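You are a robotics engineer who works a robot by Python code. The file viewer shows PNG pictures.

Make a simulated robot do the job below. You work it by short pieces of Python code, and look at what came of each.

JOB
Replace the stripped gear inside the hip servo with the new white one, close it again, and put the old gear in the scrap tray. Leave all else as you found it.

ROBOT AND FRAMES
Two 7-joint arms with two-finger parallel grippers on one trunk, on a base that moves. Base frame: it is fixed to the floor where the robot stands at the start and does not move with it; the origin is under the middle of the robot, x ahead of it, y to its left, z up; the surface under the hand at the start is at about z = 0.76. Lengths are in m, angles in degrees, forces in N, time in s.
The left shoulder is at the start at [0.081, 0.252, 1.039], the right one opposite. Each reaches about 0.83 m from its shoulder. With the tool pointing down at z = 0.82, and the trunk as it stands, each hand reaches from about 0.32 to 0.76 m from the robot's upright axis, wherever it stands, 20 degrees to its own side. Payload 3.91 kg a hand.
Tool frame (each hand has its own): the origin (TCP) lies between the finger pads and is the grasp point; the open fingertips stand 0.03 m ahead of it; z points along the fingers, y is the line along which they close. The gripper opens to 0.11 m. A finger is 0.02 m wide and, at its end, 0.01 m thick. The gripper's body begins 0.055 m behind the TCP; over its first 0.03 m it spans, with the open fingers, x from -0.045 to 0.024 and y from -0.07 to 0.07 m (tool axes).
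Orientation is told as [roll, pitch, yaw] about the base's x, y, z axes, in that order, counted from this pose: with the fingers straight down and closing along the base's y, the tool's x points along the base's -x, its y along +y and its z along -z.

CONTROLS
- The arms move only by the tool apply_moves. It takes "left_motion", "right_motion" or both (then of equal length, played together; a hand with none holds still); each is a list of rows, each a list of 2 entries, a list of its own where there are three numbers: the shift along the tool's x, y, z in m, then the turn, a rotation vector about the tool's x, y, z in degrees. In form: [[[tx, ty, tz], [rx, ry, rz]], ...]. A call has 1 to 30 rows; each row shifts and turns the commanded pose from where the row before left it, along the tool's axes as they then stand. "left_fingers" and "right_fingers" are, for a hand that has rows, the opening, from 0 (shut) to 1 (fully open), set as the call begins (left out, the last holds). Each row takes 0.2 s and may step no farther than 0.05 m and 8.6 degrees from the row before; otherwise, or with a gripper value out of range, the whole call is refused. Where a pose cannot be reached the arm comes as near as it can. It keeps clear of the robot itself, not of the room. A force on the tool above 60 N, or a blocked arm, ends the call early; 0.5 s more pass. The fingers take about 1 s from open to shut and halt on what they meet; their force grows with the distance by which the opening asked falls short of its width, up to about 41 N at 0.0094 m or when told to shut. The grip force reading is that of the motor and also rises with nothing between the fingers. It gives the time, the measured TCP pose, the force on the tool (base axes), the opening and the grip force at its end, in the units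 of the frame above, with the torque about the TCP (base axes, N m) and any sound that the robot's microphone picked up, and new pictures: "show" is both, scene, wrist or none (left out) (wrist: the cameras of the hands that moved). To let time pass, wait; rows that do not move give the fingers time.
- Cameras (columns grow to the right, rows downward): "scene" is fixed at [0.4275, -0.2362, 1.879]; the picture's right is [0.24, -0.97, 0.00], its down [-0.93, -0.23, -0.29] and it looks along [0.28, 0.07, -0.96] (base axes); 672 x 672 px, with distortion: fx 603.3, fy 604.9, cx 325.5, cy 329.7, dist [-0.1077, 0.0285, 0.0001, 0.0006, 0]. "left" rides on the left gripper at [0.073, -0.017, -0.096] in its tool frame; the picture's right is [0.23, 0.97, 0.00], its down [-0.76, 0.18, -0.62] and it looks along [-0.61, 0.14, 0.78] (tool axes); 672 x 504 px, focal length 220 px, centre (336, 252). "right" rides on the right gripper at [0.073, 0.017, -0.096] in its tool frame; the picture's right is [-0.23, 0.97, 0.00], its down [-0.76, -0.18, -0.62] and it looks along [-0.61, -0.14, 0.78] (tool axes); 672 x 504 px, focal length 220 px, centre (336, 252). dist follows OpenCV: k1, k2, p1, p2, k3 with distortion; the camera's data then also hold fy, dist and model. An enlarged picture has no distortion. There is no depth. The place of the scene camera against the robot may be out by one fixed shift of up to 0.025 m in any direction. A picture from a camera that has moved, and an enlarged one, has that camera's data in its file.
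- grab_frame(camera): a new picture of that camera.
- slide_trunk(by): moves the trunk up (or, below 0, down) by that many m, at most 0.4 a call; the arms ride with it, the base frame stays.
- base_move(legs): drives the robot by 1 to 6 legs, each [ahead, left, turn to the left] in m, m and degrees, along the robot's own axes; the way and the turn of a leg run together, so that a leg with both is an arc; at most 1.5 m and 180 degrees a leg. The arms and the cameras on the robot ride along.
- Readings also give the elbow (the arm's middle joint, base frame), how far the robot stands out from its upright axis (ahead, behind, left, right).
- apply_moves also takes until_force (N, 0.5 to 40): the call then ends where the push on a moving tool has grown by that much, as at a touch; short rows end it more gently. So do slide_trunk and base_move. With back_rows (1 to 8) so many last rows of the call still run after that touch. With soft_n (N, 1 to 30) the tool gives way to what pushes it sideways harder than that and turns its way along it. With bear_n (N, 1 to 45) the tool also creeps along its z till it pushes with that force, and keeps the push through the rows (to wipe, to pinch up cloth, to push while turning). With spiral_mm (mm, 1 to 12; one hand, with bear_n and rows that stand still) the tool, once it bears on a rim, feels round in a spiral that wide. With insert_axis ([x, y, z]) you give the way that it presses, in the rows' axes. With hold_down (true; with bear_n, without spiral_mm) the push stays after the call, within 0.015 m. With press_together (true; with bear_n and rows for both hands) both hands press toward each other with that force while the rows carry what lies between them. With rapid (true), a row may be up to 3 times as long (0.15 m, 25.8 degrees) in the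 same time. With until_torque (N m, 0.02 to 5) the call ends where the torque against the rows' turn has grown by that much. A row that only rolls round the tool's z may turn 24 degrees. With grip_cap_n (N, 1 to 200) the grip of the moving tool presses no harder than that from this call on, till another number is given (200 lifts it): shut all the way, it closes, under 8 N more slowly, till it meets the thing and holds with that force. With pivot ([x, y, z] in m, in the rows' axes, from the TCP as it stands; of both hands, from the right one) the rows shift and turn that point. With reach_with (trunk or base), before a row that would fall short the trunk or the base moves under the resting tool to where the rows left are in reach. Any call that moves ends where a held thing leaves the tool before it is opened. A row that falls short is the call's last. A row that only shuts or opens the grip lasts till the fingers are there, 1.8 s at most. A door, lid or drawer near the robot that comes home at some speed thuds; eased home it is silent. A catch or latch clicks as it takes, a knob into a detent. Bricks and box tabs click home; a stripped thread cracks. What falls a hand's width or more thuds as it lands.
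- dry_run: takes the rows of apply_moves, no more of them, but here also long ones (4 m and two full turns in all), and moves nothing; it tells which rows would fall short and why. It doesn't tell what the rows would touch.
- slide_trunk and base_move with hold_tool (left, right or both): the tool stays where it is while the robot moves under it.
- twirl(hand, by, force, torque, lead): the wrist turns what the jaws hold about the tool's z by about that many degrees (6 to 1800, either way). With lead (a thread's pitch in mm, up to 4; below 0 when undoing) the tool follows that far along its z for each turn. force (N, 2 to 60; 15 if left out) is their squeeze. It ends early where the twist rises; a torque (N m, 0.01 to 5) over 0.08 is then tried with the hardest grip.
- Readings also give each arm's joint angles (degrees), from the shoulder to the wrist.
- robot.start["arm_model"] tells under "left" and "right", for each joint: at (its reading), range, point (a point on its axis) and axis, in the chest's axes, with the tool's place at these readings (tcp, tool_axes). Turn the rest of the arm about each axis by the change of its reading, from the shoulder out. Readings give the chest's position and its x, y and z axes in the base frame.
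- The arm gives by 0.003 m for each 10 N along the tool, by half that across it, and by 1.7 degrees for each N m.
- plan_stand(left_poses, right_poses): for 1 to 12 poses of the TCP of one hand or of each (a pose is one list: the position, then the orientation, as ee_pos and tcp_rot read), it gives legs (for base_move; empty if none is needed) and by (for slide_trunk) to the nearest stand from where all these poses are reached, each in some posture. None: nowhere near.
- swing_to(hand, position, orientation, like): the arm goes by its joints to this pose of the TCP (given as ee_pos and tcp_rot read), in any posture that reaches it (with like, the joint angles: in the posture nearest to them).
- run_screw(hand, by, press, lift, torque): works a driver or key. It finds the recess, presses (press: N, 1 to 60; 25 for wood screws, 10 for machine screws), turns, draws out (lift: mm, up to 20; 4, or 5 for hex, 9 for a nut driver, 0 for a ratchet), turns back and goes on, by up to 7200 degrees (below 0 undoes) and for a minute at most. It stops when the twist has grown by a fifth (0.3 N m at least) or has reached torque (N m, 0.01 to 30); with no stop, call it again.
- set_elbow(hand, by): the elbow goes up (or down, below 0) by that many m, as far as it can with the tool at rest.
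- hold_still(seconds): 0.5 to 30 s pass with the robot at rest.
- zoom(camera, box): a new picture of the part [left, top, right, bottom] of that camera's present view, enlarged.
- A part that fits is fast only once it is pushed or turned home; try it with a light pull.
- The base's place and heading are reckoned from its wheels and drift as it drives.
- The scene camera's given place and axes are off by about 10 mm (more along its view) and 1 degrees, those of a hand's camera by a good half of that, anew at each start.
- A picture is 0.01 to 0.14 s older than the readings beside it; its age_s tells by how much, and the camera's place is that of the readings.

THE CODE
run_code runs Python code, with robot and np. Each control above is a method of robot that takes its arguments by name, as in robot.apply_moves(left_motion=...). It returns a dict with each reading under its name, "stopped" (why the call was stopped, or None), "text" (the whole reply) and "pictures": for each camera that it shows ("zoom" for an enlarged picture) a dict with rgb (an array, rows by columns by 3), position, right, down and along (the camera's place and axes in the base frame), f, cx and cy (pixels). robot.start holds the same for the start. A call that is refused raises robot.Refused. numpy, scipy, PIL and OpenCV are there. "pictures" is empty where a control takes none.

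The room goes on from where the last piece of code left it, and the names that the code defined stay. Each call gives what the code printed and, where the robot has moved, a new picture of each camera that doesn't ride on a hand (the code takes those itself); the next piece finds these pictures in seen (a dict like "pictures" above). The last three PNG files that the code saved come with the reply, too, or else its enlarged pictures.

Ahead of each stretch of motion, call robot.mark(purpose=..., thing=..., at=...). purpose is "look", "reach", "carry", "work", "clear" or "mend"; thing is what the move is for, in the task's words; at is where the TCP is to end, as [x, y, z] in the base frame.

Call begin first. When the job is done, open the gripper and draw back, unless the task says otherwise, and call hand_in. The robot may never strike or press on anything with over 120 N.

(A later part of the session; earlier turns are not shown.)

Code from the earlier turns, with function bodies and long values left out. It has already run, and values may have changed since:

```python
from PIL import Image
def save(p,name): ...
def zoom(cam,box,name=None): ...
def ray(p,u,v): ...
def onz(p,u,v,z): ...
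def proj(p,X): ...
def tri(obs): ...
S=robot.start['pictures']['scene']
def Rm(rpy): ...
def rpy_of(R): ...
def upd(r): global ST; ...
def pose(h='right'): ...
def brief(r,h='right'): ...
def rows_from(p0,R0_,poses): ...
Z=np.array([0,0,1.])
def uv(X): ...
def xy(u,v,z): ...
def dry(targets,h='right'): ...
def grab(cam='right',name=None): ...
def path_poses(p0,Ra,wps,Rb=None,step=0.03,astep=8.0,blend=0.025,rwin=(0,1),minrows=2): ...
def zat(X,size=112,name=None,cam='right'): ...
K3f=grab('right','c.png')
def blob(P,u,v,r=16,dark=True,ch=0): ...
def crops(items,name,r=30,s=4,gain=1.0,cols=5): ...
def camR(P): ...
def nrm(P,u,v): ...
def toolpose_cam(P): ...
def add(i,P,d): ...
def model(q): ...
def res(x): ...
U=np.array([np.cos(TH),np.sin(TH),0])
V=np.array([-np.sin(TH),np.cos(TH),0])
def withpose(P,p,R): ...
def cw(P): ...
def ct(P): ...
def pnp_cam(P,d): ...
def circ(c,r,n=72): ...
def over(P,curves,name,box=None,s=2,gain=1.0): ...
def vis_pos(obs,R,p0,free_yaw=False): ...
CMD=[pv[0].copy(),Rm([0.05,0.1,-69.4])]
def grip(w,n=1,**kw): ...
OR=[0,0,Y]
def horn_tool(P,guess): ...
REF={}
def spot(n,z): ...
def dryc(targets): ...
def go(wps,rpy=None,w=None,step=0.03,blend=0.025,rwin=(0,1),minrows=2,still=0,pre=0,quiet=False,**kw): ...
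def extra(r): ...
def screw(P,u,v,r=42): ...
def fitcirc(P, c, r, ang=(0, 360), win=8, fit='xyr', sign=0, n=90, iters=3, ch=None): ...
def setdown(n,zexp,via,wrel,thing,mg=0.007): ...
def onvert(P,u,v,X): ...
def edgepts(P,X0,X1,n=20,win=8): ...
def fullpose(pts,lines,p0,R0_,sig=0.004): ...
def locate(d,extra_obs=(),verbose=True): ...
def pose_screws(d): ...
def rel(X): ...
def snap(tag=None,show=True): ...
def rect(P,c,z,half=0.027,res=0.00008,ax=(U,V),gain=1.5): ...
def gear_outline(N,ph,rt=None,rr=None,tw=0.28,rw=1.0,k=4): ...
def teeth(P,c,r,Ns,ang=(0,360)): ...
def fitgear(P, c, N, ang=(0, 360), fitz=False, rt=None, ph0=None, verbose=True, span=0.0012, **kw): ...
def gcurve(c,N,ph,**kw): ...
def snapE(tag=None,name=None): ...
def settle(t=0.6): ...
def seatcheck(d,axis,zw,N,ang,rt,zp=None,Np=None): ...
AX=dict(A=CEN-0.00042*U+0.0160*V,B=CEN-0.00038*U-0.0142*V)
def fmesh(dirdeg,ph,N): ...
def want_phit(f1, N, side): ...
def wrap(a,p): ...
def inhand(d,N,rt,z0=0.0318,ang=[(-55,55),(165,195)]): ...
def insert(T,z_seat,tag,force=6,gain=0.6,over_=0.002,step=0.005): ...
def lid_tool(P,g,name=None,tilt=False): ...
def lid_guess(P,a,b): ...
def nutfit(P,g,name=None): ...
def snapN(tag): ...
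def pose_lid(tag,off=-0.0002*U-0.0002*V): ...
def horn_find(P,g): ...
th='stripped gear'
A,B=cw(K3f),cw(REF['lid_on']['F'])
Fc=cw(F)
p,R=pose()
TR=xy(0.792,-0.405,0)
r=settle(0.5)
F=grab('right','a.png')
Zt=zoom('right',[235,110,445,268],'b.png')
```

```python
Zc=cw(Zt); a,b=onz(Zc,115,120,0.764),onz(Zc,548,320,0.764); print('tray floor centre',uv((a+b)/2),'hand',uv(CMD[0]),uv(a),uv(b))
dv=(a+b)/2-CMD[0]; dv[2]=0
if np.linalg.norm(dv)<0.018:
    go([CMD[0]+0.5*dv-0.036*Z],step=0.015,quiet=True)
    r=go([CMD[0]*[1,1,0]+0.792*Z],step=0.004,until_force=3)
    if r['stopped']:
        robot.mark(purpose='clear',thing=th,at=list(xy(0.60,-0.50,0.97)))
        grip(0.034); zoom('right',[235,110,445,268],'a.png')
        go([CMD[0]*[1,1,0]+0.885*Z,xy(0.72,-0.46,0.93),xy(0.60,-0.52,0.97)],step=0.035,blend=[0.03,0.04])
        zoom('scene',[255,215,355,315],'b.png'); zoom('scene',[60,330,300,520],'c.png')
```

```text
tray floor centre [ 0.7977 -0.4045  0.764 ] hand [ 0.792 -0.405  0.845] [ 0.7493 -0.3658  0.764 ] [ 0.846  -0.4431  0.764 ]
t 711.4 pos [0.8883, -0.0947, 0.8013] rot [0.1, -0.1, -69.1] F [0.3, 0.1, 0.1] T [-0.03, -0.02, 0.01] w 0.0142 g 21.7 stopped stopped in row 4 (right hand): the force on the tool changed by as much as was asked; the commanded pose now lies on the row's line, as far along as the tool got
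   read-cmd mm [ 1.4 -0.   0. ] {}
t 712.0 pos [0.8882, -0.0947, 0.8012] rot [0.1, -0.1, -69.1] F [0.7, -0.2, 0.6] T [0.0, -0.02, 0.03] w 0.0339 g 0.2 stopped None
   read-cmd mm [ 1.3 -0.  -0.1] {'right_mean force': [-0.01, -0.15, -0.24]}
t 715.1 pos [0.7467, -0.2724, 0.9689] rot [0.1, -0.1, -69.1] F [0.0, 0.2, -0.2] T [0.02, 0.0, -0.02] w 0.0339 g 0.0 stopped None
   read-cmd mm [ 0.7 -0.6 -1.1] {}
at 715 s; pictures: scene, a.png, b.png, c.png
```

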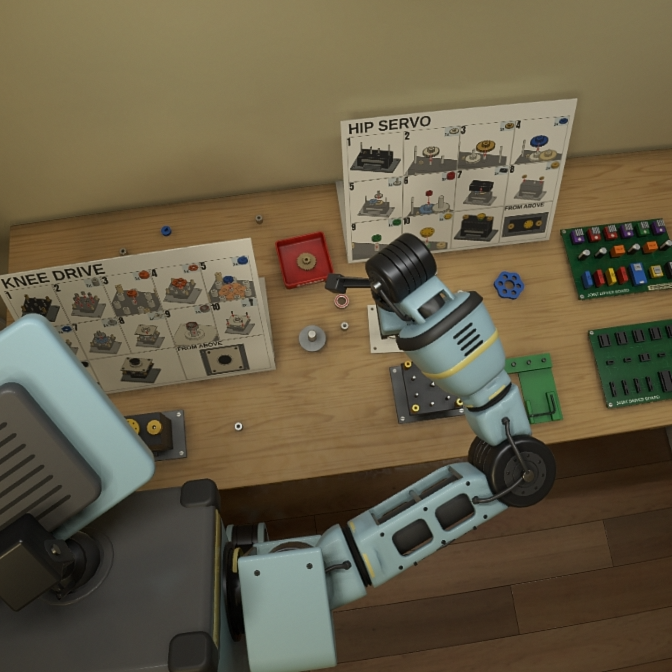

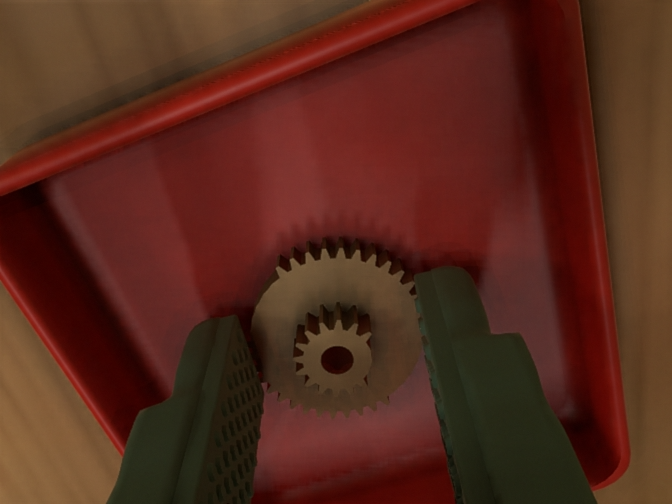

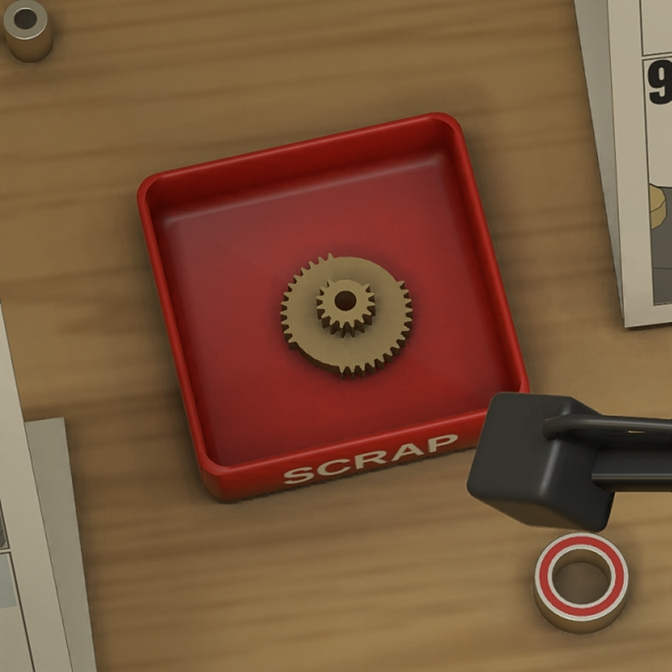

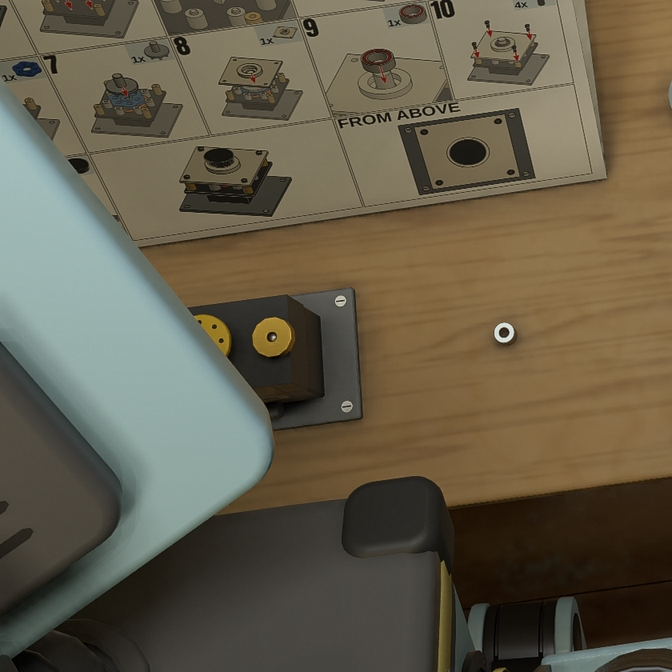

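```python
Sn=grab('scene')
Image.fromarray(np.hstack([S['rgb'][90:480],Sn['rgb'][90:480]])).save('a.png')
def nut_side(d):
    v=d.get('vis') or fullpose(pose_screws(d)[:2],[],*d['cmd'],sig=0.001); P=withpose(d['B'],*v); return rect(P,AX['L'],0.869,0.018,0.00006,gain=1.5)
Image.fromarray(np.hstack([nut_side(REF['green_up']),nut_side(REF['green_hover'])])).save('b.png')
grab('left','c.png')
```

```text
pose [0.4781 0.1055 0.9195] d uvz mm [0.01 0.08 1.05] rpy [ -0.    -0.   -69.17] res 0.31 1.9
at 715 s; pictures: a.png, b.png, c.png
```

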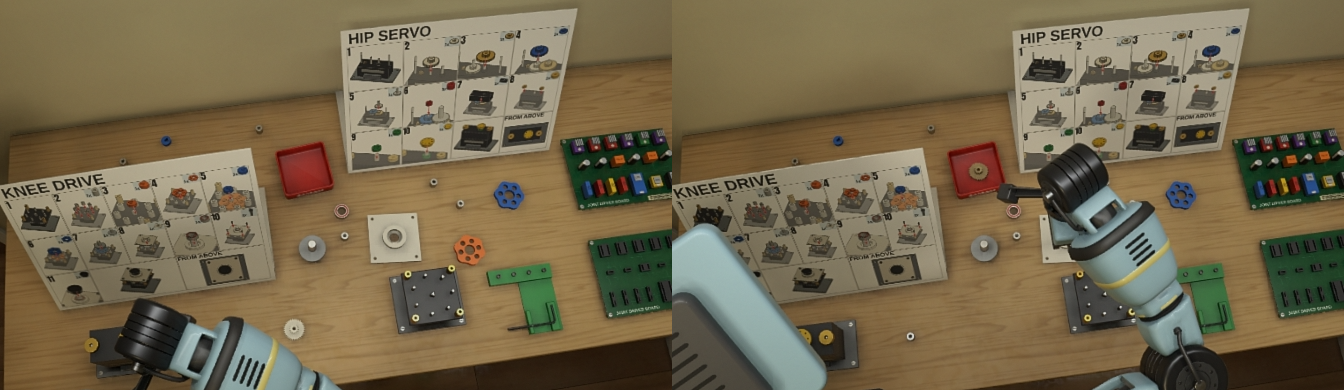

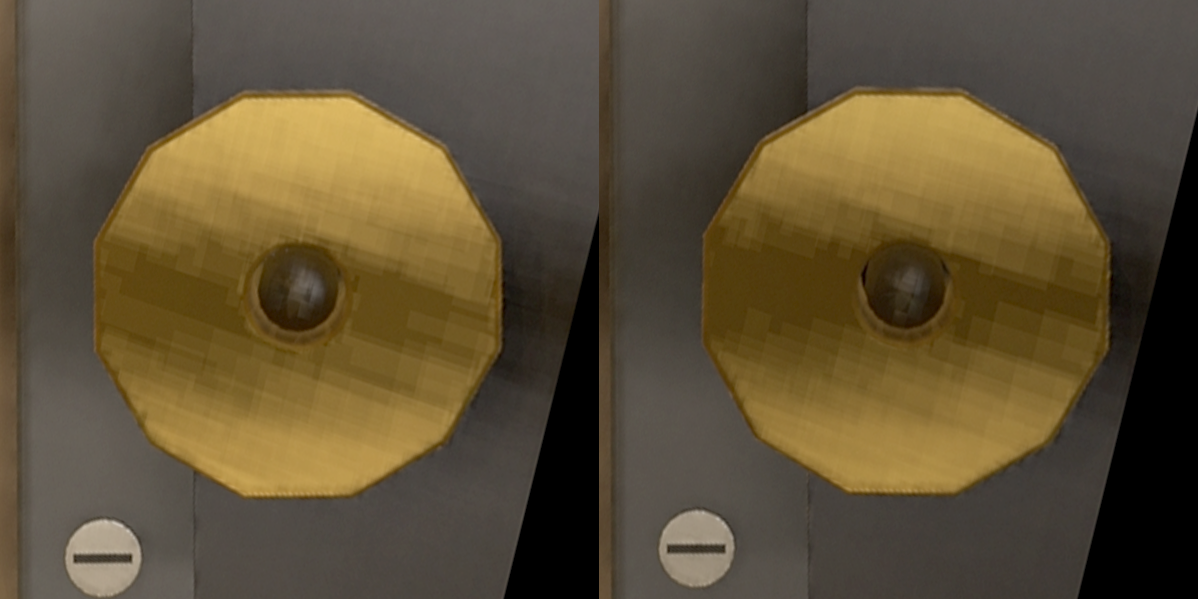

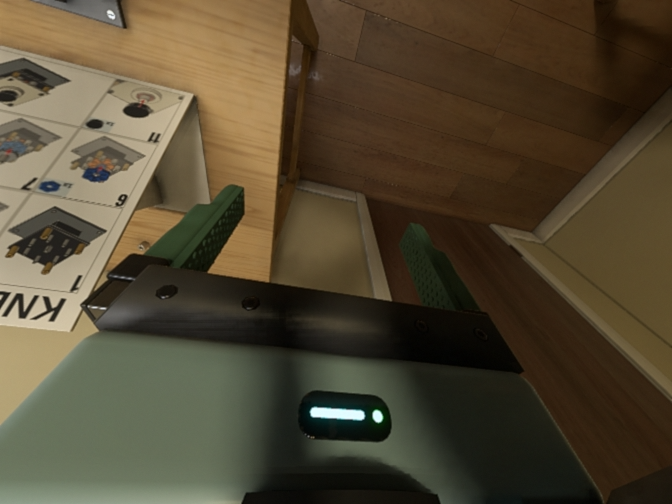

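Request:
hand_in()

```text
Handed in.
```

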